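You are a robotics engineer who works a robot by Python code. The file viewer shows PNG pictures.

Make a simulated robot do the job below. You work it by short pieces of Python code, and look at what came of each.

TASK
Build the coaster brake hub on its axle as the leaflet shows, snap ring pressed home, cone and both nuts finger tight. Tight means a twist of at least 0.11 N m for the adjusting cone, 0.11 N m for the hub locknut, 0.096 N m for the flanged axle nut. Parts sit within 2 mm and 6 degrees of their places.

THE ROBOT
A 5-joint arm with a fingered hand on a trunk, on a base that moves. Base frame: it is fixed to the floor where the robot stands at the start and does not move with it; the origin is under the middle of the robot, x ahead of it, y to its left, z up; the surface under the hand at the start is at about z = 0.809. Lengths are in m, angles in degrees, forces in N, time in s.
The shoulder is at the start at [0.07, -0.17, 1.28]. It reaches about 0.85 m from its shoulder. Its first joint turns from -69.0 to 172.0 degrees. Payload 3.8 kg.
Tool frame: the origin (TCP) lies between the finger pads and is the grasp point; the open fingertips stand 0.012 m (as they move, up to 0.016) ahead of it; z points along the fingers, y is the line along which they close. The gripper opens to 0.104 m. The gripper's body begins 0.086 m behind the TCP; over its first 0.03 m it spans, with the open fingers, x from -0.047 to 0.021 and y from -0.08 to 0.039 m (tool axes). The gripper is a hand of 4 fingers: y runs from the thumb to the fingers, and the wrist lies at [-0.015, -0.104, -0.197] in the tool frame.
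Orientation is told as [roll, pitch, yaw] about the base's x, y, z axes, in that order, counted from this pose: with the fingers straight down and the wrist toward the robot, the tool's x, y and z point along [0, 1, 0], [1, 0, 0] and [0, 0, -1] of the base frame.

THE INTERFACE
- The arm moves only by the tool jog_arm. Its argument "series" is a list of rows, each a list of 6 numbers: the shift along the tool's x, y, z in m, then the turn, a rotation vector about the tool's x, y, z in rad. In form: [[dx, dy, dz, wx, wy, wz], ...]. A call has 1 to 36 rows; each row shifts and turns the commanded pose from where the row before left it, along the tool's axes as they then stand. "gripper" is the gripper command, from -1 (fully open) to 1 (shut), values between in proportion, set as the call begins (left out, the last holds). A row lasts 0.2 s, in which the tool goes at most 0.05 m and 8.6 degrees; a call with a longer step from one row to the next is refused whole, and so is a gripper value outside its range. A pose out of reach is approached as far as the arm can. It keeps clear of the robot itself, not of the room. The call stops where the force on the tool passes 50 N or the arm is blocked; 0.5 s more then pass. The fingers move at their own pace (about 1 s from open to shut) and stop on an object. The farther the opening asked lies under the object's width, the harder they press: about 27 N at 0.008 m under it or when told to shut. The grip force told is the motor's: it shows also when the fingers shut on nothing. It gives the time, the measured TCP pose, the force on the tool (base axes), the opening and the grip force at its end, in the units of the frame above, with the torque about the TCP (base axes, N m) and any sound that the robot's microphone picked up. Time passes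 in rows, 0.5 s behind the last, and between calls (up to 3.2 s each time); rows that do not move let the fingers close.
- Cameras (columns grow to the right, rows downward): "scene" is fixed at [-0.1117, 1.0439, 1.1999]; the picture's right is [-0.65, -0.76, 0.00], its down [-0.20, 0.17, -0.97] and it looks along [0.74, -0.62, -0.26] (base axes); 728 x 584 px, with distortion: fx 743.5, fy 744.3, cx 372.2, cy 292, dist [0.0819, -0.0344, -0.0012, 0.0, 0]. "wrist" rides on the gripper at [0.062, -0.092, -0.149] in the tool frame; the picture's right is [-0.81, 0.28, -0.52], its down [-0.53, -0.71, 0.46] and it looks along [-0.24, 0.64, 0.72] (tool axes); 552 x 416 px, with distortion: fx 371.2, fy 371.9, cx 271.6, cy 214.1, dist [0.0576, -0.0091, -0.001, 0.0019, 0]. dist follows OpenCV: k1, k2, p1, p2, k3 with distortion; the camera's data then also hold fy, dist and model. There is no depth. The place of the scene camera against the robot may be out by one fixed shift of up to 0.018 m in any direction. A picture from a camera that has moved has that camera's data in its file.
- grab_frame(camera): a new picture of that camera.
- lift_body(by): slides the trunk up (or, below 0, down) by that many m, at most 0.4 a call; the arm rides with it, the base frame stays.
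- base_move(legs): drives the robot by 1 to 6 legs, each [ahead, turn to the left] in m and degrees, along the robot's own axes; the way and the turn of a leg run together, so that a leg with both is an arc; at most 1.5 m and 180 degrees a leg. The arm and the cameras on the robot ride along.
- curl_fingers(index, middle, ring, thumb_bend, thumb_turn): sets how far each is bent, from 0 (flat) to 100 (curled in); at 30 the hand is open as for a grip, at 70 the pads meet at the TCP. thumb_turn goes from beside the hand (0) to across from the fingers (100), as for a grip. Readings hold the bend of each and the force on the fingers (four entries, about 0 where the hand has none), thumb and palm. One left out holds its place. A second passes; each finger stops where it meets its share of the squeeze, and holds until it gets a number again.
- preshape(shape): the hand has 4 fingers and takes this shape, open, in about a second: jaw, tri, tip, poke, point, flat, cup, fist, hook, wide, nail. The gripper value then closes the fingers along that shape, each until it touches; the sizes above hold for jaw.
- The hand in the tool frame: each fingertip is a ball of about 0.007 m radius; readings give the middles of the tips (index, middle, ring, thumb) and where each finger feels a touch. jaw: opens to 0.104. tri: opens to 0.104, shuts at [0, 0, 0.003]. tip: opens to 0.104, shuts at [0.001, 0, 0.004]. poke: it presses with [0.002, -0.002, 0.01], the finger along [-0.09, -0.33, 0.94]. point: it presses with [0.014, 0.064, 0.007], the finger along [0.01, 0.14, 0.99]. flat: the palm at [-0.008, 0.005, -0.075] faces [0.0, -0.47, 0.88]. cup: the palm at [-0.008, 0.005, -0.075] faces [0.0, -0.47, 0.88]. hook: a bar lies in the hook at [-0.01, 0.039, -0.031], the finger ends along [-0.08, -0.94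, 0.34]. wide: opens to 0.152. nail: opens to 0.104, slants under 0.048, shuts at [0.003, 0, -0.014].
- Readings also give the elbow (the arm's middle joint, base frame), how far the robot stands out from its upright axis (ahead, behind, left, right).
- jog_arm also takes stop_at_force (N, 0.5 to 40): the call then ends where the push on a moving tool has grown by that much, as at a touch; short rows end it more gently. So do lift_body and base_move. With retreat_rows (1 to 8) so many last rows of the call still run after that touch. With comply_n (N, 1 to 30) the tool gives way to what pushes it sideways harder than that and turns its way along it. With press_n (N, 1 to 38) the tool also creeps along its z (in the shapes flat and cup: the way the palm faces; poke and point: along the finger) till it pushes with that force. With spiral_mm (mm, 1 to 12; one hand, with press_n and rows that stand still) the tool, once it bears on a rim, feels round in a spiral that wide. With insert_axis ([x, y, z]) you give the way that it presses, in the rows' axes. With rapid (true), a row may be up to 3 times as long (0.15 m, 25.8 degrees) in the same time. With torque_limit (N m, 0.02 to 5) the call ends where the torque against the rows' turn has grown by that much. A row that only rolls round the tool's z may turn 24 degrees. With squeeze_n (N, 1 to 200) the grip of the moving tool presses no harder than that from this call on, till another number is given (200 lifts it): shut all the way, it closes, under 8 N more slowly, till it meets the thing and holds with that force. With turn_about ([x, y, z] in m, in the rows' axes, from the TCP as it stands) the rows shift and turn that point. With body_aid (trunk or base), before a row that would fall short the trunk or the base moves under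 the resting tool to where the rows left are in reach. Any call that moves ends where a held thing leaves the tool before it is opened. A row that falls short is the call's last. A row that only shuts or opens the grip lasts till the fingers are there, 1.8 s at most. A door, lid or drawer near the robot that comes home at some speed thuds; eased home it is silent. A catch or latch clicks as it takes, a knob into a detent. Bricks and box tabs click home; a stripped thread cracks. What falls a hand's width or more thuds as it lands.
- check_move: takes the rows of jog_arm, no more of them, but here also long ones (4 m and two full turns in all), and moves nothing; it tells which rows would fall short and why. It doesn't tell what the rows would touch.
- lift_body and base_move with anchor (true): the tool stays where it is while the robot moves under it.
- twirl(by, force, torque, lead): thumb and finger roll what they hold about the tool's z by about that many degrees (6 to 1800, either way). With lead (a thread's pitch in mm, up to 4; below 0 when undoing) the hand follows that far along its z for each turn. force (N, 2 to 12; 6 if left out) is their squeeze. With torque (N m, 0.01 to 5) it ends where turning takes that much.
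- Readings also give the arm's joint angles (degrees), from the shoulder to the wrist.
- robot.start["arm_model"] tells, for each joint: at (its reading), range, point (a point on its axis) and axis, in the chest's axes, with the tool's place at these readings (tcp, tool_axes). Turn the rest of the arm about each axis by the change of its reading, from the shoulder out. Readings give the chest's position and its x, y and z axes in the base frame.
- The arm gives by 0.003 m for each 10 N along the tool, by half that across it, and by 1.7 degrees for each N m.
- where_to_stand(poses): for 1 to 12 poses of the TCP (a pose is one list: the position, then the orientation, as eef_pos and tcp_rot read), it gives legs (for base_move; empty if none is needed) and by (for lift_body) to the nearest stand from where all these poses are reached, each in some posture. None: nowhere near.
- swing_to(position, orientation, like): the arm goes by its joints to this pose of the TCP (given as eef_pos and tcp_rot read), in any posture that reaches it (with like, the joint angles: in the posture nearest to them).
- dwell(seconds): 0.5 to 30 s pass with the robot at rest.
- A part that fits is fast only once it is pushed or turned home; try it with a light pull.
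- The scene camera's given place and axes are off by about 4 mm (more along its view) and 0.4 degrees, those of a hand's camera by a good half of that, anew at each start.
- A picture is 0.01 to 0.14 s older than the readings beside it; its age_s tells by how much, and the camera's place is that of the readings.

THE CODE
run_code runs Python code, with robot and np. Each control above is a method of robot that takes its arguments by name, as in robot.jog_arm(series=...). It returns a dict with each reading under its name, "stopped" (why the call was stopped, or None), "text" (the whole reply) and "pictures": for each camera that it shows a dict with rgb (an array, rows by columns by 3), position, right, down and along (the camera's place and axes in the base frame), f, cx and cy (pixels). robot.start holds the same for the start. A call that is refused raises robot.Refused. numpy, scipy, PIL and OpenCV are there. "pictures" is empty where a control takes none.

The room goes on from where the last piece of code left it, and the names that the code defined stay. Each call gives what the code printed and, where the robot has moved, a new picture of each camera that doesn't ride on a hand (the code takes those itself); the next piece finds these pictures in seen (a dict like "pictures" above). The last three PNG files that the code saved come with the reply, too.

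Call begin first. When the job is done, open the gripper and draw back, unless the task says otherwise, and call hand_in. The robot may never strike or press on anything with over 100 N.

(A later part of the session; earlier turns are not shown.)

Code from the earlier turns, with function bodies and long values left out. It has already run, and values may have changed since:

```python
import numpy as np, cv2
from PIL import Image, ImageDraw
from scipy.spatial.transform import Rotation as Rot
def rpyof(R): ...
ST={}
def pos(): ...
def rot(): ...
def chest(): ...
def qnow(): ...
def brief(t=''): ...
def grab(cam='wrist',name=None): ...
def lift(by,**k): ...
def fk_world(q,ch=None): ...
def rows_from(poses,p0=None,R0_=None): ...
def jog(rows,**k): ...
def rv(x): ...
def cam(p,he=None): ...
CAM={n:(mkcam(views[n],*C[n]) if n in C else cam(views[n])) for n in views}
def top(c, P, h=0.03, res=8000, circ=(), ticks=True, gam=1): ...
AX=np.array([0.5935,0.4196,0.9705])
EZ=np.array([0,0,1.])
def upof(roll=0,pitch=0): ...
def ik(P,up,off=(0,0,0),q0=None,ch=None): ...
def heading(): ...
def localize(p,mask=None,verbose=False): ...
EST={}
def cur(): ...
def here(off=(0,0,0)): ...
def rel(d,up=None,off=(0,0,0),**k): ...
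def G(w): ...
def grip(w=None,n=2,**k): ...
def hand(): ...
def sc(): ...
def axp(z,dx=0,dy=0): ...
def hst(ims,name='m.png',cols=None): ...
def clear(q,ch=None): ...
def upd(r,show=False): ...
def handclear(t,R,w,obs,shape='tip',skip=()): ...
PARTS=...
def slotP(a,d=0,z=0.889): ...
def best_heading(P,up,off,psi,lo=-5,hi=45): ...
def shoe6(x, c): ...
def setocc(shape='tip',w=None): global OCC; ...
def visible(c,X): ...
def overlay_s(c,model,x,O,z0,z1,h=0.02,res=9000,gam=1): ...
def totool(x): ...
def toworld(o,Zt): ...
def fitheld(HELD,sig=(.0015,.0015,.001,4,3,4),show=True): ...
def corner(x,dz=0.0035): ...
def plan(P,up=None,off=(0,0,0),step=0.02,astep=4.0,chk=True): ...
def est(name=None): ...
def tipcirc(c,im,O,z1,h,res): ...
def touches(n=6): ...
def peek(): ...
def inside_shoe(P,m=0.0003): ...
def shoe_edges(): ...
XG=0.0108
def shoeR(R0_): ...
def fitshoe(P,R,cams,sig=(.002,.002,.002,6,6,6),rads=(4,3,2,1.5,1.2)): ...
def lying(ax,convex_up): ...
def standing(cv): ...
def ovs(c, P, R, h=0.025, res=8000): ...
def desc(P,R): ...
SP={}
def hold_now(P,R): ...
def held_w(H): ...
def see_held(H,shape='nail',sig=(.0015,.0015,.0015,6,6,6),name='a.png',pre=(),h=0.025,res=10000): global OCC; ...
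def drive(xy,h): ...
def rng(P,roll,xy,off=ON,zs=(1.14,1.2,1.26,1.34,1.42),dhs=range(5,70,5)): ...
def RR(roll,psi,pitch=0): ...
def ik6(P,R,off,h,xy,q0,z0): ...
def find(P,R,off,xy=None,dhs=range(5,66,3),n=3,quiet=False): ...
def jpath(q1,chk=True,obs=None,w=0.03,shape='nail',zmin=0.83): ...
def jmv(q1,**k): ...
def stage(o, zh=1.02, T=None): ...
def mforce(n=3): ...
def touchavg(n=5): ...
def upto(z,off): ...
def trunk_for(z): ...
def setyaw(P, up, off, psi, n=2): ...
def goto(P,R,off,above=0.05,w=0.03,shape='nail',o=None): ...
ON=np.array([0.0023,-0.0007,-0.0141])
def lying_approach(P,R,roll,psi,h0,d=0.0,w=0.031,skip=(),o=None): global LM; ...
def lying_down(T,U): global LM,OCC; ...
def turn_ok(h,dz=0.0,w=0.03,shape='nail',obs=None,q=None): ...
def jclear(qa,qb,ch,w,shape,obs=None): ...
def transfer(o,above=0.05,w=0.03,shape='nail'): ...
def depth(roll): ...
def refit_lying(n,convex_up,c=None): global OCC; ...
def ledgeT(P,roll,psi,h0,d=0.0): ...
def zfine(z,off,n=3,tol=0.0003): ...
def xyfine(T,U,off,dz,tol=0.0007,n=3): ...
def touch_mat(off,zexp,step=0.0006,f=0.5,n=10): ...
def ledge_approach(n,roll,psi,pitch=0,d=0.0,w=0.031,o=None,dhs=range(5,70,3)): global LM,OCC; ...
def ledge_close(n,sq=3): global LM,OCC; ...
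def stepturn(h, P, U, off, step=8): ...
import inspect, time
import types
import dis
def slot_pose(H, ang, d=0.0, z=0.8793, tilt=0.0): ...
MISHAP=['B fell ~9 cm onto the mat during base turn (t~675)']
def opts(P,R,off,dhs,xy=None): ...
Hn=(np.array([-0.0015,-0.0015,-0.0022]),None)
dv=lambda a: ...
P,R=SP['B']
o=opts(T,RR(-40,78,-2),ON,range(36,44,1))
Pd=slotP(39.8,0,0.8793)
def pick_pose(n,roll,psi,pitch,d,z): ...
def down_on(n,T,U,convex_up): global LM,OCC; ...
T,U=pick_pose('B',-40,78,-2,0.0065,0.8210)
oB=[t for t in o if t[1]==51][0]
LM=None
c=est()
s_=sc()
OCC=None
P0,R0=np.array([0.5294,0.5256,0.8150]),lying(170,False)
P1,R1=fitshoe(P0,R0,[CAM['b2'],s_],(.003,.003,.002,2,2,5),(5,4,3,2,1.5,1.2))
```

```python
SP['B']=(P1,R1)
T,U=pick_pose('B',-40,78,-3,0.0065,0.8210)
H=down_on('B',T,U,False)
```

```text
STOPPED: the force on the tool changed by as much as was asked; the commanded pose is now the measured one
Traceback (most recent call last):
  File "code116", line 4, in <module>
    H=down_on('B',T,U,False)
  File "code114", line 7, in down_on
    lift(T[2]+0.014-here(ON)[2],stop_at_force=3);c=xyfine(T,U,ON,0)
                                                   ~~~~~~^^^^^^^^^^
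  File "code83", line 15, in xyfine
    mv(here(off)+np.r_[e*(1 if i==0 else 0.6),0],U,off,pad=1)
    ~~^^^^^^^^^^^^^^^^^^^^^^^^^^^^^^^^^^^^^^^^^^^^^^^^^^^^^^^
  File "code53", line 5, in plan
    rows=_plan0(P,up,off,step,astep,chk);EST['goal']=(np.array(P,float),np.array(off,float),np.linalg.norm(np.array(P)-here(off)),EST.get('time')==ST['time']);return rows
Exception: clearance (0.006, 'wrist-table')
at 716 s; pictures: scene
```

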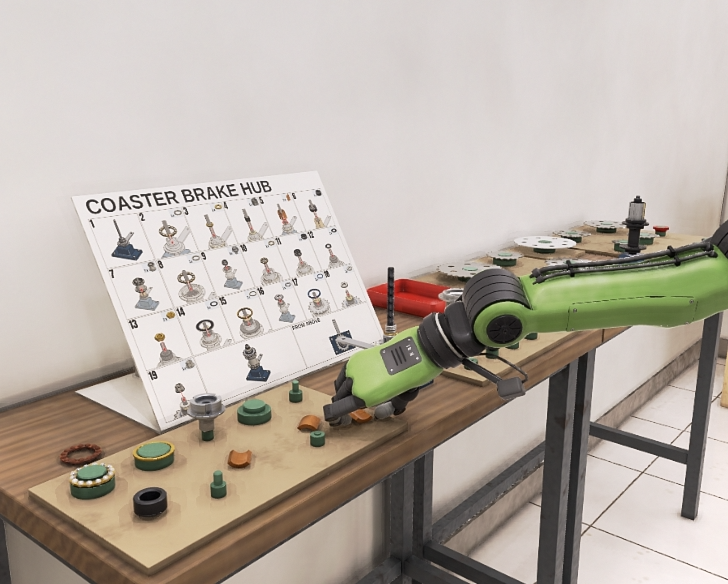

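```python
brief();hand();print(here(ON),pos()+rot()@ON,EST)
print(ST['text'][:600])
LM=None;c=est();s_=sc();P,R=SP['B'];print(here(ON))
hst([ovs(c,P,R,0.04,7000),ovs(s_,P,R,0.06,7000*2/3)],'a.png')
```

```text
t 716.2 p [0.5292, 0.5257, 0.8076] rpy [-39.9, -2.0, 77.9] F [0.0, 0.9, 0.3] T [-0.02, 0.03, 0.02] op 0.0315 g 0.0 q [-9.9, 21.4, 95.1, -33.8, -26.3] base [-0.0409, 0.3754, 51.0] cz 1.3349
op 0.0315 g 0.0 ff [0.1, 0.0, 0.1, 0.1, 0.6, 0.0] bend [70.0, 93.0, 95.0, 50.0, 100.0] tips [[1.6, 23.2, -13.7], [-9.0, -3.2, -46.5], [-25.3, -6.7, -54.7], [1.7, -22.8, -14.6]] {'touch': [None, None, None, [0.0066, -0.0189, -0.008]]}
[0.4829 0.4281 0.8752] [0.5349 0.5388 0.8075] {'t': array([0.4836, 0.4138, 0.8747]), 'R': array([[ 0.4091,  0.9101,  0.066 ],
       [ 0.2109, -0.0239, -0.9772],
       [-0.8878,  0.4137, -0.2018]]), 'time': 716.2}
time: 716.2
eef_pos: [0.5292, 0.5257, 0.8076]
tcp_rot: [-39.9, -2.0, 77.9]
ft_force: [0.0, 0.9, 0.3]
ft_torque: [-0.02, 0.03, 0.02]
opening: 0.0315
grip_force: 0.0
shape: nail
bend: [70.0, 93.0, 95.0, 50.0, 100.0]
finger forces: [0.1, 0.0, 0.1, 0.1, 0.6, 0.0]
fingertips: [[0.0016, 0.0232, -0.0137], [-0.009, -0.0032, -0.0465], [-0.0253, -0.0067, -0.0547], [0.0017, -0.0228, -0.0146]]
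touch: [-, -, -, [0.0066, -0.0189, -0.008]]
joint angles: [-9.9, 21.4, 0.0, 95.1, 0.0, -33.8, -26.3]
elbow: [0.2153, 0.2261, 1.0188]
trunk travel left (down, up): [-0.79, 0.15]
robot x, y, heading: [-0.0409, 0.3754,
[0.4829 0.4281 0.8752]
at 716 s; pictures: a.png
```

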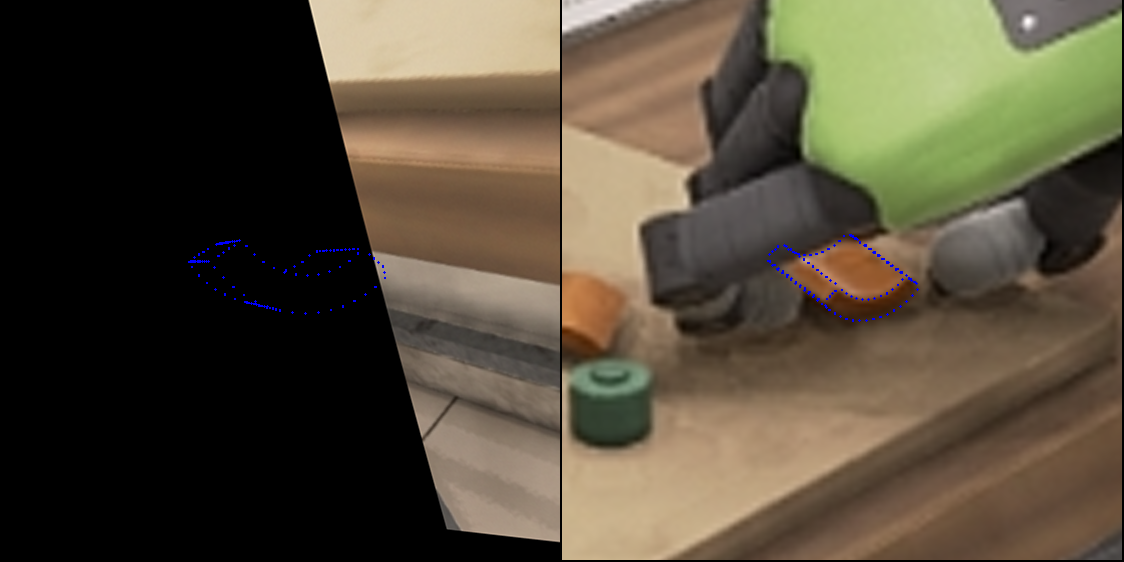

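```python
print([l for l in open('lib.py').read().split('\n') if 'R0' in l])
R0=np.array([[0,1,0],[1,0,0],[0,0,-1.]]).T
def gnames():
    out={}
    def walk(co,fn):
        for ins in dis.get_instructions(co):
            if ins.opname=='LOAD_GLOBAL': out.setdefault(ins.argval,set()).add(fn)
        for k in co.co_consts:
            if isinstance(k,types.CodeType): walk(k,fn)
    for k,v in list(globals().items()):
        if isinstance(v,types.FunctionType) and v.__globals__ is globals(): walk(v.__code__,k)
    return {k:v for k,v in out.items() if k in globals() and not isinstance(globals()[k],(types.FunctionType,types.ModuleType,type))}
gn=gnames();print({k:sorted(v)[:3] for k,v in gn.items()})
EST.clear();print(pos()+rot()@ON, rpyof(rot()))
```

```text
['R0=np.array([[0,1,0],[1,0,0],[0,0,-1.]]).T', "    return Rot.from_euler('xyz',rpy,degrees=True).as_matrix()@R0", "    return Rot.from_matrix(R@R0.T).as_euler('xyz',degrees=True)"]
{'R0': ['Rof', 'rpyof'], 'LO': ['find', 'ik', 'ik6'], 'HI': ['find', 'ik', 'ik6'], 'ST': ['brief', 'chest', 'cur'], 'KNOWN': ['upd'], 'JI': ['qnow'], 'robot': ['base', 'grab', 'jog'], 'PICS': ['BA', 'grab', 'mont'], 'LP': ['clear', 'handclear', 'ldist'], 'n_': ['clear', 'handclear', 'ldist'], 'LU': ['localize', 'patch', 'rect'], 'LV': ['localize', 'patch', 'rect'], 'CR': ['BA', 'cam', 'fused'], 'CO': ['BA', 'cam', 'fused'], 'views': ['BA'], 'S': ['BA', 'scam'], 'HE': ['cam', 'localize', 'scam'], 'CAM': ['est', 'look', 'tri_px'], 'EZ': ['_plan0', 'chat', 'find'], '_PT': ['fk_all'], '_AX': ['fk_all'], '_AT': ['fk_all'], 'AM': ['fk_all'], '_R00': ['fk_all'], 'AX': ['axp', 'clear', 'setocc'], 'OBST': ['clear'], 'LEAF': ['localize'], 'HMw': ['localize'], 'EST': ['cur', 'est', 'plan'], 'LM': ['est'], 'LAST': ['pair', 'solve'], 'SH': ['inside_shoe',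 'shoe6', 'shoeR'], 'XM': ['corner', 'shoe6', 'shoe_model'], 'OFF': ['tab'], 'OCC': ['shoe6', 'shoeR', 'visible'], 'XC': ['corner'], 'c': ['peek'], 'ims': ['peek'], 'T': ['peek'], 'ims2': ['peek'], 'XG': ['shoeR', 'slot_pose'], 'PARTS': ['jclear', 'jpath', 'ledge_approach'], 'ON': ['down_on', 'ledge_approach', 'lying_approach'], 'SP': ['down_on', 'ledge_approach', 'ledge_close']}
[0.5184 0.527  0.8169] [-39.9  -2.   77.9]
at 716 s; pictures: none, as the robot has not moved
```

```python
def down_on(n,T,U,quick=False):
    global LM,OCC
    P,R=SP[n];LM=(shoeR(R),np.r_[P,0,0,0],'nail');c=est()
    assert np.linalg.norm(here(ON)[:2]-T[:2])<0.006
    if here(ON)[2]>T[2]+0.018: lift(T[2]+0.014-here(ON)[2],stop_at_force=3);c=xyfine(T,U,ON,0)
    c=zfine(T[2]+0.0018,ON);c=xyfine(T,U,ON,0,tol=0.0005,n=2);c=zfine(T[2],ON);print(here(ON),ST['finger forces'],ST.get('touch'))
    t,Rt=cur();H=hold_now(P,R);print('shoe in hand',H[0]*1e3,'chord in tool',H[1][:,1].round(3))
    tp=np.array(ST['fingertips']);print('tips in shoe frame',((t+tp[[0,3]]@Rt.T-P)@R*1e3).round(1).tolist())
    s_=sc();setocc('nail');hst([ovs(c,P,R,0.03,8000),ovs(s_,P,R,0.03,8000)],'a.png');OCC=None;LM=None
    return H
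lift(0.006)
T,U=pick_pose('B',-40,78,-3,0.0065,0.8210)
H=down_on('B',T,U)
```

```text
xy err [0.1 0.2] rpy [-40.   -3.1  78.1] n 0
[0.518  0.5284 0.8208] [0.0, 0.0, 0.1, 0.1, 0.0, 0.0] None
shoe in hand [-2.3881 -1.4684 -1.5505] chord in tool [-0.026 -0.999  0.029]
tips in shoe frame [[-6.7, -25.1, 9.8], [-7.6, 21.7, 12.6]]
at 720 s; pictures: scene, a.png
```

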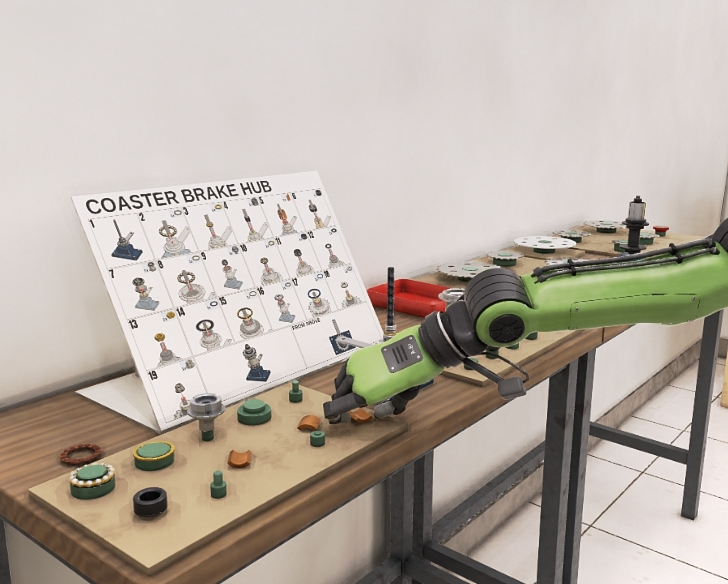

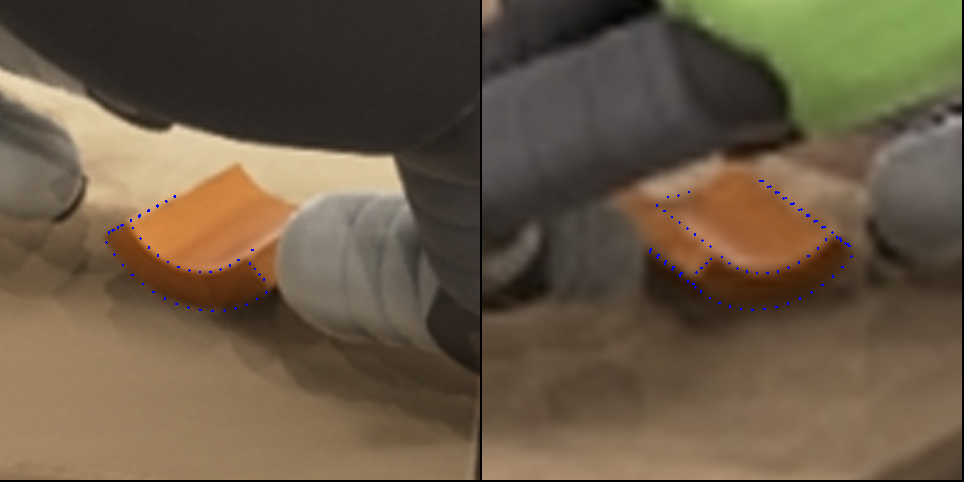

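```python
rel(dv(-10)*0.0015,U,ON,pad=1)
LM=(shoeR(SP['B'][1]),np.r_[SP['B'][0],0,0,0],'nail');c=est();H=hold_now(*SP['B']);LM=None;OCC=None;print(H[0]*1e3)
t0=ST['time'];r=grip(None,n=2,squeeze_n=1);hand();print(ST['time']-t0)
lift(0.004)
LOG=[]
for i in range(12):
    p=grab();LOG.append((ST['time'],p,dict(ST)))
    tt=ST.get('touch');print(round(ST['time']-t0,1),ST['opening'],ST['finger forces'][0],ST['finger forces'][4],[None if k is None else (np.array(k)*1e3).round(1).tolist() for k in (tt or [])][::3])
    if ST['opening']<0.01 or not tt: break
    upd(robot.dwell(seconds=3))
ims=[]
for tm,p,st in LOG[::2]:
    cc=cam(p);ims.append(ovs(cc,cc['tcp']+cc['R']@H[0],None,0.02,10000))
hst(ims,'a.png',3)
```

```text
[-1.219  -0.9537 -3.0635]
op 0.0186 g 0.5 ff [2.0, 0.1, 0.0, 0.0, 1.9, 0.0] bend [73.0, 94.0, 96.0, 50.0, 100.0] tips [[2.8, 14.9, -13.6], [-9.5, -4.8, -49.0], [-24.9, -7.3, -56.1], [2.6, -18.8, -14.6]] {'touch': [[0.003, 0.0101, -0.0082], None, None, [0.0015, -0.0137, -0.0078]]}
1.3999999999999773
2.2 0.018 1.3 1.5 [[3.8, 10.5, -7.3], [2.9, -13.9, -6.7]]
5.2 0.018 1.2 1.5 [[3.5, 10.1, -6.9], [3.2, -14.7, -6.9]]
8.2 0.018 1.3 1.4 [[4.0, 10.0, -6.1], [3.2, -14.1, -7.1]]
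11.2 0.018 1.3 1.4 [[3.2, 9.3, -6.7], [3.3, -14.2, -7.5]]
14.2 0.018 1.3 1.5 [[4.6, 10.4, -6.9], [3.8, -14.2, -7.0]]
17.2 0.018 1.4 1.4 [[3.6, 9.8, -6.8], [3.3, -13.8, -6.5]]
20.2 0.018 1.3 1.4 [[3.7, 10.0, -6.6], [3.2, -14.0, -7.1]]
23.2 0.018 1.3 1.4 [[3.8, 10.5, -7.4], [2.6, -14.1, -6.8]]
26.2 0.018 1.4 1.4 [[4.3, 9.6, -7.2], [2.7, -14.0, -7.0]]
29.2 0.018 1.3 1.4 [[3.2, 10.7, -7.1], [3.5, -14.6, -7.5]]
32.2 0.018 1.3 1.4 [[3.7, 10.0, -6.8], [2.5, -14.3, -7.4]]
35.2 0.018 1.4 1.5 [[3.5, 9.7, -6.9], [3.6, -13.8, -7.1]]
at 759 s; pictures: scene, a.png
```

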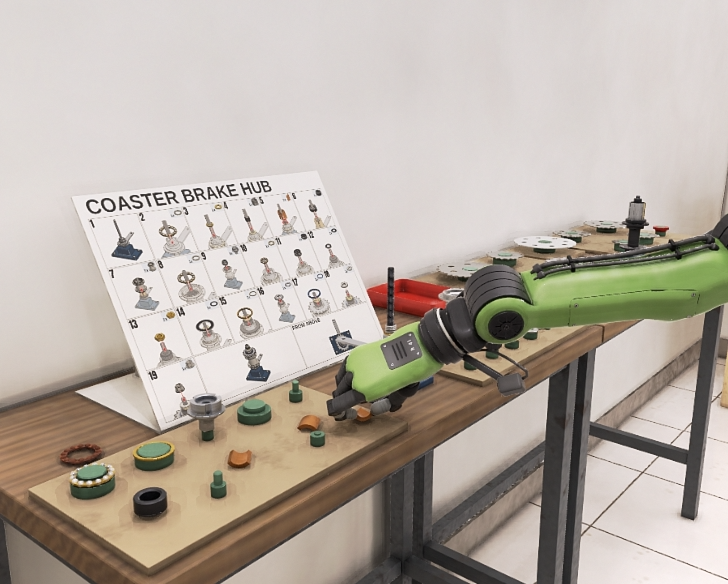

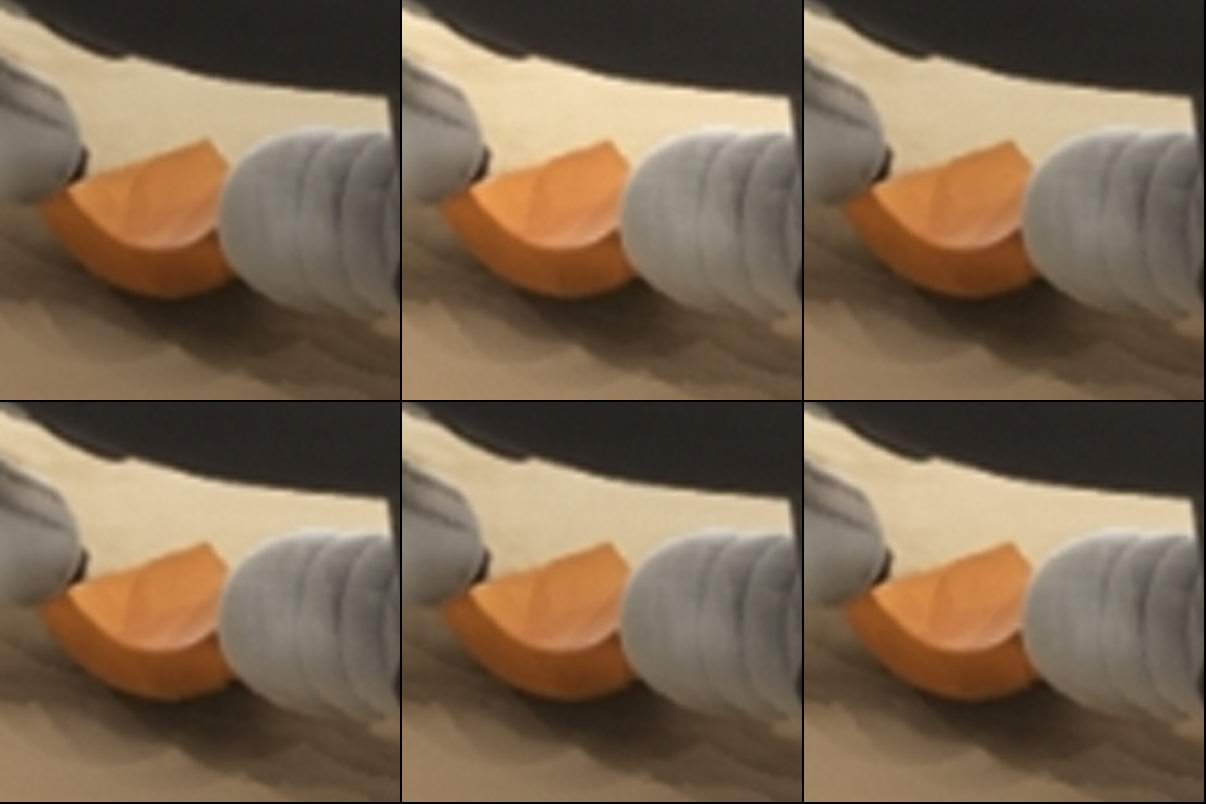

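```python
def tstat():
    tt=ST.get('touch');return (ST['opening'],ST['finger forces'][0],ST['finger forces'][4],[None if k is None else (np.array(k)*1e3).round(1).tolist() for k in (tt or [])][::3])
def fit_in_hand(p,H,sig=(.0015,.0015,.0015,8,8,8),shape='nail'):
    global OCC
    cc=cam(p);t,Rt=cc['tcp'],cc['R'];EST.update(t=t,R=Rt,time=ST['time']);setocc(shape)
    P,R=fitshoe(t+Rt@H[0],Rt@H[1],[cc],sig);im=ovs(cc,P,R,0.02,10000);OCC=None;EST.clear()
    return (Rt.T@(P-t),Rt.T@R),im
lift(0.010);t0=ST['time'];ims=[];Hs=[]
Hh=(H[0]+[0,-0.0005,0.0005],rv(np.radians([0,8,0]))@H[1])
for i in range(4):
    p=grab();Hh,im=fit_in_hand(p,Hh);ims.append(im);Hs.append(Hh)
    print(round(ST['time']-t0,1),tstat(),(Hh[0]*1e3).round(1),np.degrees(Rot.from_matrix(H[1].T@Hh[1]).as_rotvec()).round(1))
    if ST['opening']<0.01: break
    if i<3: jog([[0.004,0,0,0,0,0],[-0.004,0,0,0,0,0]]*2+[[0,0.005,0,0,0,0]]*3+[[0,-0.005,0,0,0,0]]*6+[[0,0.005,0,0,0,0]]*3)
hst(ims,'a.png')
```

```text
0.0 (0.0176, 0.8, 0.8, [[5.5, 10.1, -6.4], [6.0, -13.7, -7.8]]) [-1.5 -1.8 -2.4] [-1.8 -8.1 -5.1]
STOPPED: stopped in row 5: the held thing left the tool; the commanded pose is now the measured one
1.4 (0.009, 0.1, 0.0, []) [-1.6 -1.8 -2.4] [-2.3 -7.7 -2.2]
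at 761 s; pictures: scene, a.png
```

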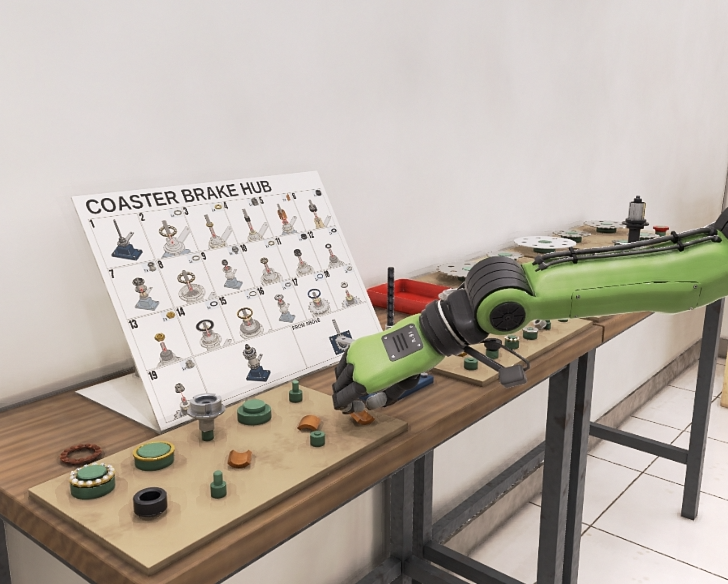

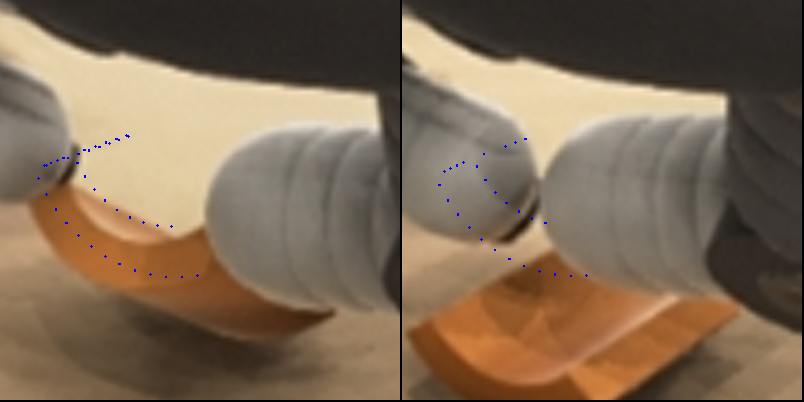

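```python
MISHAP.append('B dropped 1 cm in 1 N test')
lift(0.02);grip(0.031,squeeze_n=20);LM=None;c=est()
s_=sc();O=np.array([0.527,0.527,0.815]);hst([top(c,O,0.035,8000),ovs(s_,O,None,0.035,8000)],'a.png');brief()
```

```text
t 763.2 p [0.5282, 0.527, 0.8433] rpy [-40.0, -3.1, 78.0] F [-0.4, -0.2, 0.2] T [-0.02, -0.04, 0.01] op 0.031 g 0.1 q [-10.2, 21.5, 95.2, -32.6, -25.6] base [-0.0409, 0.3754, 51.0] cz 1.3689
at 763 s; pictures: scene, a.png
```

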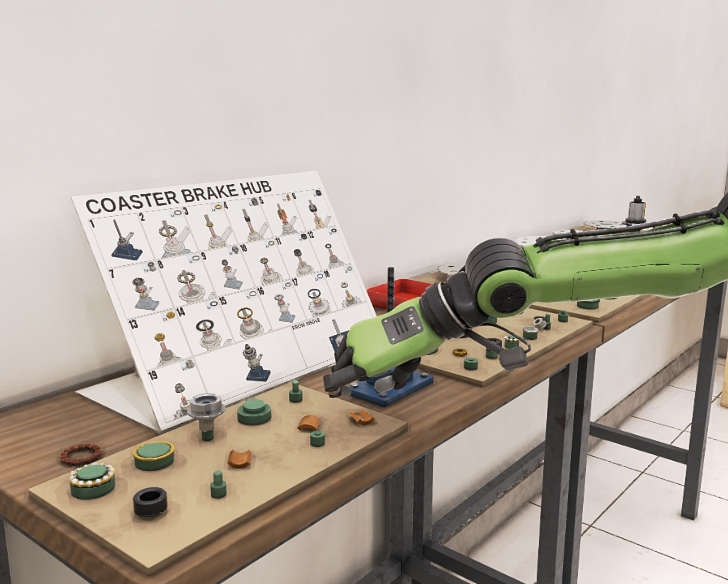

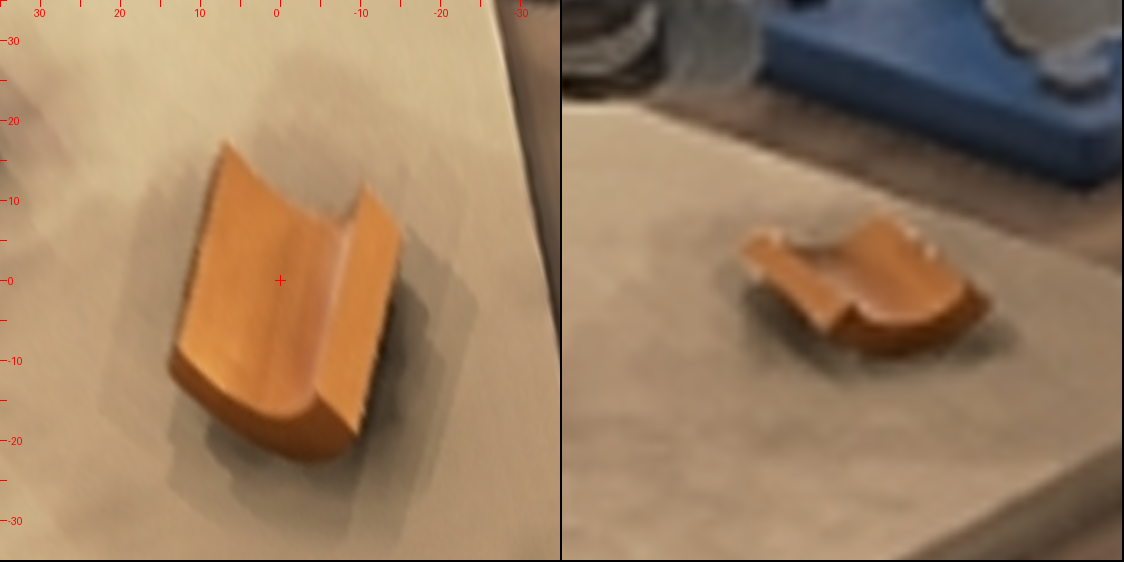

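```python
SP['B']=(np.array([0.5255,0.5255,0.8141]),lying(167,False))
ims=refit_lying('B',False,c);hst(ims,'a.png')
def qrows(Q,maxd=0.03,maxa=7.0,ease=True,q0=None):
    # joint-space polyline -> rows (eased at both ends); returns rows and the poses
    Q=[np.array(qnow() if q0 is None else q0,float)]+[np.array(q,float) for q in Q]
    D=[Q[0]]
    for a,b in zip(Q[:-1],Q[1:]):
        n=int(np.ceil(np.abs(b-a).max()/0.25))+1;D+=[a+(b-a)*s for s in np.linspace(0,1,n+1)[1:]]
    W=[fk_world(q) for q in D]
    ds=[0]+[max(np.linalg.norm(b[0]-a[0])/maxd,np.degrees(Rot.from_matrix(a[1].T@b[1]).magnitude())/maxa) for a,b in zip(W[:-1],W[1:])];s=np.cumsum(ds);L=s[-1]
    n=int(np.ceil(L))+(2 if ease else 0);v=np.ones(n)
    if ease and n>4: v[[0,-1]]=0.33;v[[1,-2]]=0.67
    ss=np.cumsum(v)/v.sum()*L;D=np.array(D);QQ=np.array([[np.interp(x,s,D[:,k]) for k in range(5)] for x in ss])
    poses=[fk_world(q) for q in QQ];return rows_from(poses,*W[0]),QQ,poses
def pathcheck(QQ,poses,w=0.018,off=ON,skip=(),shape='nail',verbose=True):
    for q,(p,R) in list(zip(QQ,poses))[::2]:
        if verbose:print((p+R@off).round(3),rpyof(R).round(),clear(q),handclear(p,R,w,PARTS,shape,skip=skip)[0])
Hn0=np.array([-0.0015,-0.0016,-0.0023])
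Pd=axp(0.8793,(XG+0.002)*np.cos(np.radians(39.8)),(XG+0.002)*np.sin(np.radians(39.8)))
xy=chest()[0][:2];qf,zf,e=ik6(Pd,RR(51,-51,0),Hn0,heading(),xy,(-16.9,65.5,129.5,-91,153.6),1.14);print(qf,zf,e)
rows,QQ,poses=qrows([qf]);print(len(rows));pathcheck(QQ,poses)
```

```text
P [0.5234 0.526  0.814 ] convex az/el 83.7 -86.4 chord -102.4 -3.5 axis 167.6 0.4
[-13.369   62.2416 128.6778 -92.8415 148.8541] 1.1376872228675203 2.9557954114120546e-10
24
[0.518 0.525 0.856] [-39.  -4.  76.] (0.075, 'wrist-table') (27.6, 'thumb0', 'B')
[0.527 0.514 0.869] [-32.  -7.  67.] (0.091, 'wrist-table') (41.4, 'thumb0', 'B')
[0.536 0.502 0.888] [-24. -10.  56.] (0.086, 'wrist-axle') (61.2, 'thumb0', 'B')
[0.545 0.492 0.909] [-16. -12.  44.] (0.079, 'wrist-axle') (52.8, 'ring0', 'axle')
[0.554 0.484 0.931] [ -8. -13.  31.] (0.079, 'wrist-axle') (37.5, 'ring1', 'axle')
[0.562 0.476 0.955] [  0. -14.  18.] (0.086, 'wrist-axle') (23.1, 'ring1', 'axle')
[0.571 0.469 0.98 ] [  8. -14.   5.] (0.098, 'wrist-axle') (24.0, 'ring1', 'axle')
[0.579 0.461 1.007] [ 17. -13.  -7.] (0.114, 'wrist-axle') (41.0, 'ring1', 'axle')
[0.586 0.453 1.034] [ 25. -11. -19.] (0.132, 'wrist-axle') (62.4, 'ring0', 'axle')
[0.592 0.444 1.062] [ 34.  -8. -31.] (0.151, 'wrist-axle') (85.4, 'ring0', 'axle')
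[0.596 0.434 1.091] [ 42.  -5. -42.] (0.171, 'wrist-axle') (109.3, 'ring0', 'axle')
[0.598 0.425 1.116] [ 50.  -1. -50.] (0.187, 'wrist-axle') (129.8, 'ring0', 'axle')
at 763 s; pictures: a.png
```

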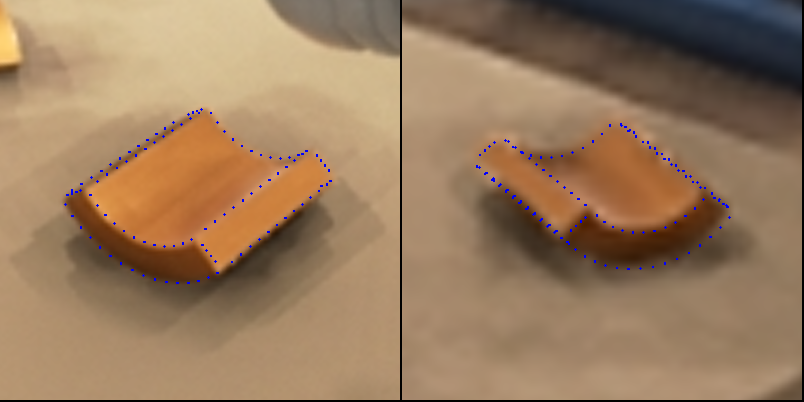

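```python
grip(0.018)
t0=ST['time'];jog(rows);print(ST['time']-t0);lift(0.995-here(ON)[2]);print(ST['time']-t0);brief();hand()
LM=None;c=est('d1');s_=sc();print(c['n'],here(ON),'goal',Pd+RR(51,-51,0)@(ON-Hn0))
O=axp(0.9705)
im1=Image.fromarray(ovs(c,O,None,0.04,8000));im2=Image.fromarray(ovs(s_,O,None,0.04,8000))
def mark(im,c,O,X,h,res,r=0.0005,col=(255,0,0)):
    o=np.array(c['position']);f=O-o;f/=np.linalg.norm(f);eu=np.cross(f,EZ);eu/=np.linalg.norm(eu);ev=np.cross(eu,f);d=ImageDraw.Draw(im)
    for p_ in np.atleast_2d(X):
        k=((O-o)@f)/((p_-o)@f);y=o+(p_-o)*k-O;u,v=(h+y@eu)*res,(h-y@ev)*res;rr=r*k*res;d.ellipse([u-rr,v-rr,u+rr,v+rr],outline=col)
    return im
def circ(z,r,n=40,C=None): a=np.linspace(0,2*np.pi,n,endpoint=False);C=AX if C is None else C;return np.c_[C[0]+r*np.cos(a),C[1]+r*np.sin(a),np.full(n,z)]
t,Rt=cur();tp=t+np.array(ST['fingertips'])[[0,3]]@Rt.T
for im,cc in ((im1,c),(im2,s_)):
    mark(im,cc,O,tp,0.04,8000,0.007,(0,0,255));mark(im,cc,O,np.vstack([circ(z,0.0044,24) for z in (0.9695,0.95,0.93)]),0.04,8000,0.0001)
hst([np.array(im1),np.array(im2)],'a.png')
```

```text
5.100000000000023
7.100000000000023
 t 771.6 p [0.6084, 0.4293, 0.9851] rpy [50.9, -0.2, -50.9] F [0.1, 0.2, 0.4] T [0.01, 0.0, 0.03] op 0.0175 g 0.0 q [-13.5, 62.3, 128.5, -92.7, 149.0] base [-0.0409, 0.3754, 51.0] cz 1.2443
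op 0.0175 g 0.0 ff [0.0, 0.0, 0.0, 0.0, 0.0, 0.0] bend [72.0, 93.0, 95.0, 50.0, 100.0] tips [[2.7, 17.2, -13.0], [-8.3, -3.7, -47.7], [-25.1, -6.9, -55.4], [1.4, -16.2, -14.7]] {}
75 [0.6004 0.4238 0.9957] goal [0.5986 0.4228 0.8897]
at 772 s; pictures: scene, a.png
```

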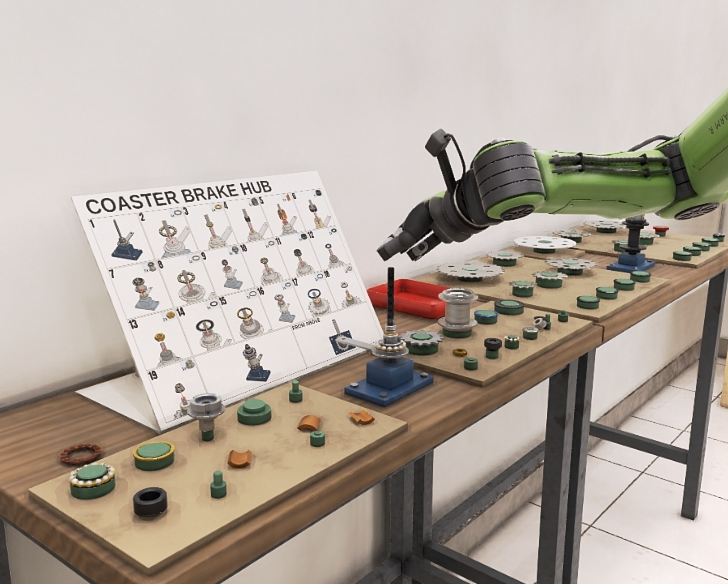

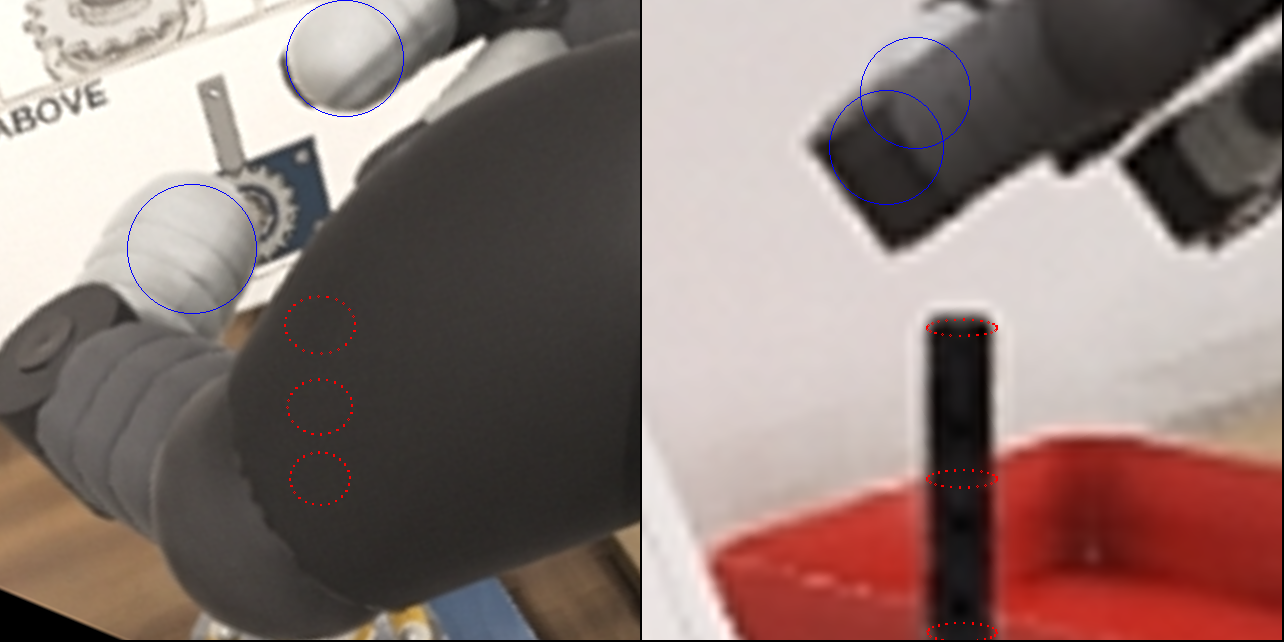

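```python
Ug=upof(51,0);Gon=Pd+RR(51,-51,0)@(ON-Hn0)
c=xyfine(Gon,Ug,ON,0)
lift(0.93-here(ON)[2],stop_at_force=2);c=est();print(c['n'],here(ON),ST['finger forces'])
lift(0.9-here(ON)[2],stop_at_force=2);c=est();print(c['n'],here(ON),ST['finger forces'])
lift(Gon[2]-here(ON)[2],stop_at_force=2);c=est('d2');s_=sc();print(c['n'],here(ON),ST['finger forces'],pos()+rot()@ON);brief()
O=axp(0.885)
im1=Image.fromarray(ovs(c,O,None,0.04,8000));im2=Image.fromarray(ovs(s_,O,None,0.04,8000))
t,Rt=cur();tp=t+np.array(ST['fingertips'])[[0,3]]@Rt.T
for im,cc in ((im1,c),(im2,s_)):
    mark(im,cc,O,tp,0.04,8000,0.007,(0,0,255));mark(im,cc,O,np.vstack([circ(0.91,0.0044,24),circ(0.8925,0.007),circ(0.880,0.0095),circ(0.8665,0.0135)]),0.04,8000,0.0001)
hst([np.array(im1),np.array(im2)],'a.png')
```

```text
xy err [-0.7 -0.1] rpy [ 50.9  -0.  -51.1] n 73
57 [0.5997 0.4224 0.9297] [0.0, 0.0, 0.1, 0.1, 0.0, 0.0]
39 [0.5996 0.4224 0.9008] [0.0, 0.0, 0.0, 0.0, 0.0, 0.0]
30 [0.5997 0.4223 0.8894] [0.1, 0.0, 0.1, 0.1, 0.0, 0.1] [0.5993 0.4217 0.8895]
 t 780.4 p [0.6071, 0.4271, 0.8788] rpy [50.8, 0.1, -51.2] F [0.4, -0.2, -0.2] T [0.0, 0.01, 0.0] op 0.0175 g 0.1 q [-14.1, 62.6, 128.6, -92.5, 149.5] base [-0.0409, 0.3754, 51.0] cz 1.1393
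at 781 s; pictures: scene, a.png
```

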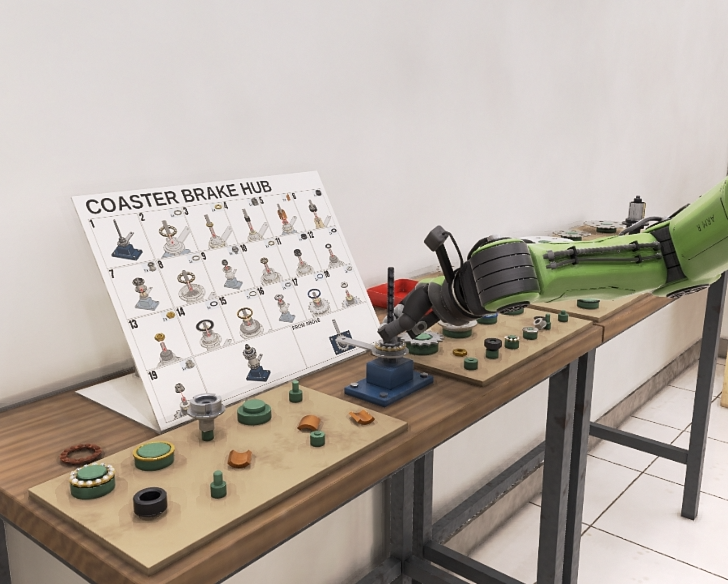

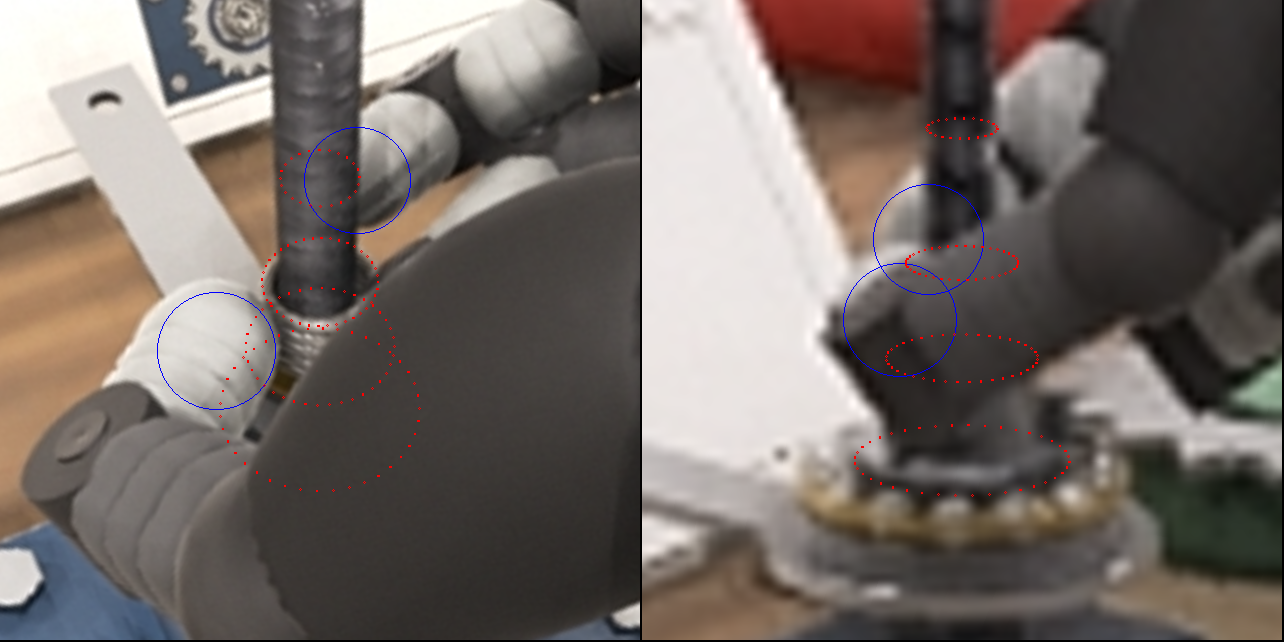

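```python
QF=qnow().copy();ZF=chest()[0][2]
T,U=pick_pose('B',-40,76.5,-3,0.005,0.8210)
qp,zp,e=ik6(T,RR(-40,76.5,-3),ON,heading(),chest()[0][:2],(-10,21,95,-33,-26),1.33);print(qp,zp,e)
lift(zp+0.04-chest()[0][2])
rows,QQ,poses=qrows([qp]);pathcheck(QQ[::2],poses[::2])
jog(rows,gripper=G(0.031));brief()
P,R=SP['B'];LM=(shoeR(R),np.r_[P,0,0,0],'nail');c=est();print(here(ON),T)
H=down_on('B',T,U)
qa,_,_=ik(here(ON)+[0,0,0.025],U,ON)
rows,QQ,poses=qrows([qa,QF]);print(len(rows));pathcheck(QQ,poses,skip=('B',))
```

```text
[-11.308   24.7371 107.1309 -44.1736 -21.7171] 1.2805751163741712 4.455768262862299e-15
[0.599 0.423 1.066] [ 50.  -1. -50.] (0.144, 'wrist-axle') (81.2, 'ring0', 'axle')
[0.586 0.444 1.017] [ 33.  -9. -30.] (0.117, 'wrist-axle') (42.9, 'ring1', 'axle')
[0.567 0.462 0.969] [ 15. -14.  -5.] (0.093, 'wrist-axle') (6.7, 'ring2', 'axle')
[0.548 0.479 0.926] [ -2. -14.  21.] (0.083, 'wrist-axle') (30.9, 'ring2', 'axle')
[0.532 0.497 0.891] [-19. -11.  47.] (0.09, 'wrist-axle') (64.2, 'thumb0', 'B')
[0.518 0.52  0.863] [-36.  -5.  71.] (0.084, 'wrist-table') (34.9, 'thumb0', 'B')
 t 788.2 p [0.5224, 0.5278, 0.8473] rpy [-39.8, -3.3, 76.5] F [-0.7, -0.9, 0.0] T [0.0, 0.0, -0.01] op 0.0304 g 0.0 q [-11.5, 24.6, 107.3, -44.0, -21.6] base [-0.0409, 0.3754, 51.0] cz 1.3175
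[0.5129 0.5299 0.858 ] [0.5143 0.5282 0.821 ]
xy err [0.1 0.2] rpy [-40.1  -3.1  76.7] n 0
xy err [-0.2  0.2] rpy [-40.1  -3.1  76.7] n 0
[0.5143 0.5275 0.8212] [0.1, 0.1, 0.1, 0.1, 0.0, 0.0] None
shoe in hand [-0.0741 -0.4108 -2.6977] chord in tool [-0.008 -1.     0.016]
tips in shoe frame [[-6.4, -24.1, 8.2], [-7.5, 23.6, 9.6]]
24
[0.513 0.528 0.831] [-40.  -3.  76.] (0.051, 'wrist-table') (17.8, 'index1', 'pegw')
[0.517 0.52  0.851] [-35.  -5.  69.] (0.072, 'wrist-table') (36.6, 'index1', 'C')
[0.523 0.508 0.861] [-27.  -9.  58.] (0.084, 'wrist-table') (51.4, 'index1', 'C')
[0.529 0.498 0.874] [-19. -12.  46.] (0.093, 'wrist-axle') (59.8, 'thumb0', 'plate')
[0.536 0.489 0.888] [-10. -13.  33.] (0.084, 'wrist-axle') (46.5, 'palm', 'axle')
[0.544 0.48  0.904] [ -2. -14.  20.] (0.08, 'wrist-axle') (22.2, 'palm', 'axle')
[0.553 0.472 0.922] [  7. -15.   7.] (0.079, 'wrist-axle') (11.0, 'palm', 'axle')
[0.563 0.463 0.942] [ 16. -14.  -6.] (0.082, 'wrist-axle') (-3.2, 'ring2', 'axle')
[0.572 0.454 0.963] [ 24. -12. -19.] (0.088, 'wrist-axle') (-4.8, 'ring2', 'axle')
[0.582 0.445 0.985] [ 33.  -9. -30.] (0.096, 'wrist-axle') (13.9, 'index0', 'axle')
[0.59  0.434 1.009] [ 42.  -5. -41.] (0.107, 'wrist-axle') (31.9, 'ring1', 'axle')
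[0.596 0.424 1.03 ] [ 49.  -1. -50.] (0.117, 'wrist-axle') (47.1, 'ring0', 'axle')
at 794 s; pictures: scene, a.png
```

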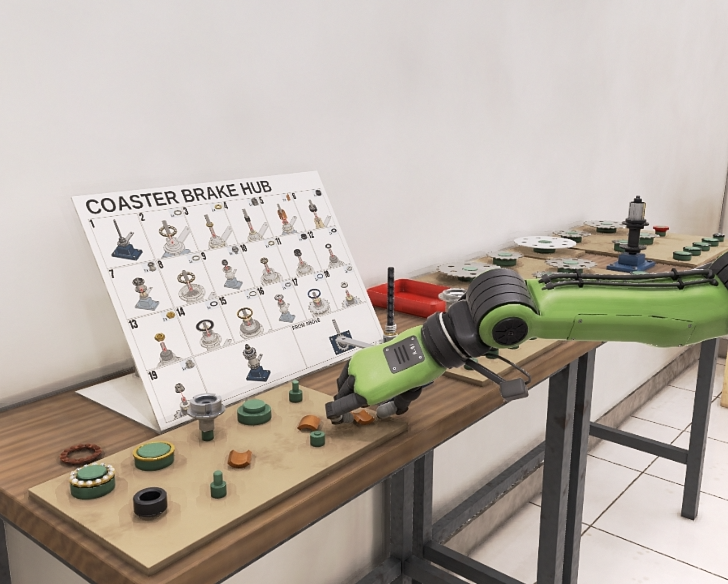

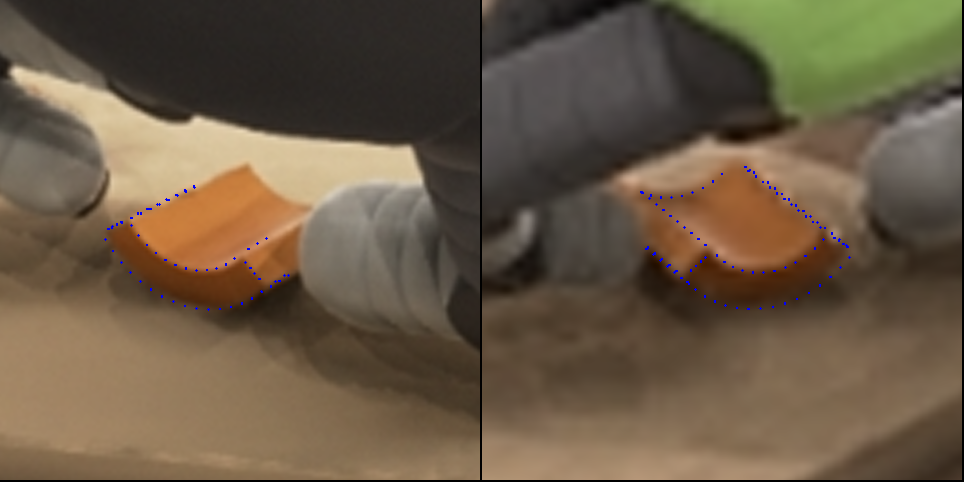

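```python
def worst(QQ,poses,w=0.018,skip=(),shape='nail',i0=2):
    a=min(clear(q) for q in QQ);b=min(handclear(p,R,w,PARTS,shape,skip=skip)[0] for p,R in poses[i0:]);return a,b
qb,e1,_=ik([0.535,0.505,0.945],upof(5,-10),ON,q0=(qa+QF)/2);qc,e2,_=ik([0.565,0.47,1.01],upof(30,-8),ON,q0=qa*0.25+QF*0.75);print(qa,qb,qc,QF,e1,e2)
rows,QQ,poses=qrows([qa,qb,qc,QF]);print(len(rows));pathcheck(QQ,poses,skip=('B',));print(worst(QQ,poses,skip=('B',)))
```

```text
[-11.0859  26.3695 110.8891 -48.637  -19.6311] [ -1.9827  36.112  122.9725 -87.6831  60.0616] [ -3.3605  47.5677 128.7299 -96.519  105.4994] [-14.1  62.6 128.6 -92.5 149.5] 1.9999999622558486e-08 2.000233274264394e-08
24
[0.513 0.528 0.831] [-40.  -3.  76.] (0.051, 'wrist-table') (17.9, 'index1', 'pegw')
[0.516 0.526 0.854] [-35.  -5.  69.] (0.076, 'wrist-table') (37.6, 'index1', 'C')
[0.52  0.523 0.87 ] [-27.  -8.  57.] (0.094, 'wrist-table') (53.5, 'index1', 'C')
[0.523 0.519 0.887] [-19. -10.  45.] (0.107, 'wrist-axle') (72.2, 'index0', 'C')
[0.527 0.516 0.905] [-11. -11.  32.] (0.105, 'wrist-axle') (76.3, 'palm', 'axle')
[0.531 0.511 0.924] [ -3. -11.  19.] (0.107, 'wrist-axle') (60.5, 'palm', 'axle')
[0.535 0.505 0.944] [  5. -10.   5.] (0.112, 'wrist-axle') (51.4, 'ring2', 'axle')
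[0.545 0.494 0.965] [ 13. -10.  -7.] (0.114, 'wrist-axle') (33.9, 'ring2', 'axle')
[0.556 0.481 0.988] [ 22. -10. -20.] (0.12, 'wrist-axle') (29.3, 'ring2', 'axle')
[0.567 0.467 1.011] [ 31.  -8. -32.] (0.127, 'wrist-axle') (38.4, 'ring2', 'axle')
[0.583 0.443 1.02 ] [ 41.  -5. -42.] (0.12, 'wrist-axle') (42.6, 'ring2', 'axle')
[0.595 0.425 1.031] [ 49.  -1. -50.] (0.119, 'wrist-axle') (48.9, 'ring0', 'axle')
((0.051, 'wrist-table'), (29.3, 'ring2', 'axle'))
at 794 s; pictures: none, as the robot has not moved
```

```python
def held_ok():
    tt=ST.get('touch');return bool(tt) and tt[0] is not None and tt[3] is not None and ST['opening']>0.013
t0=ST['time'];LM=None;OCC=None
r=grip(None,n=2,squeeze_n=3);print(round(ST['time']-t0,1),tstat())
tt=ST['touch'];assert held_ok() and tt[0][2]>-0.0088 and tt[3][2]>-0.0095
H=(H[0]*[1,0,1]+[0,-0.0015,0],H[1])
r=jog(rows);print(round(ST['time']-t0,1),tstat())
if held_ok():
    lift(1.0-here(ON)[2]);H=see_held(H,res=9000,sig=(.0015,.0015,.0015,10,10,10));print(round(ST['time']-t0,1),tstat())
    Pd,Rd=slot_pose(H,39.8,0.002);print(Pd,rpyof(Rd),here(H[0]))
```

```text
1.5 (0.016, 4.5, 5.2, [[4.1, 11.2, -4.7], [2.9, -12.9, -6.5]])
6.8 (0.0165, 4.8, 4.9, [[5.5, 10.5, -5.3], [3.9, -13.4, -6.4]])
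P [0.6052 0.4289 0.9912] convex az/el 42.1 -0.6 chord 132.2 -2.6 axis 120.0 87.4
in hand [-0.0785 -1.9951 -2.0337] turned [ 1.7 -1.7 -3.4]
7.8 (0.0164, 4.0, 4.1, [[5.6, 9.6, -7.2], [3.6, -14.2, -7.0]])
[0.6033 0.4278 0.8793] [ 51.0962   2.4208 -53.3091] [0.6052 0.4289 0.9912]
at 801 s; pictures: scene, a.png
```

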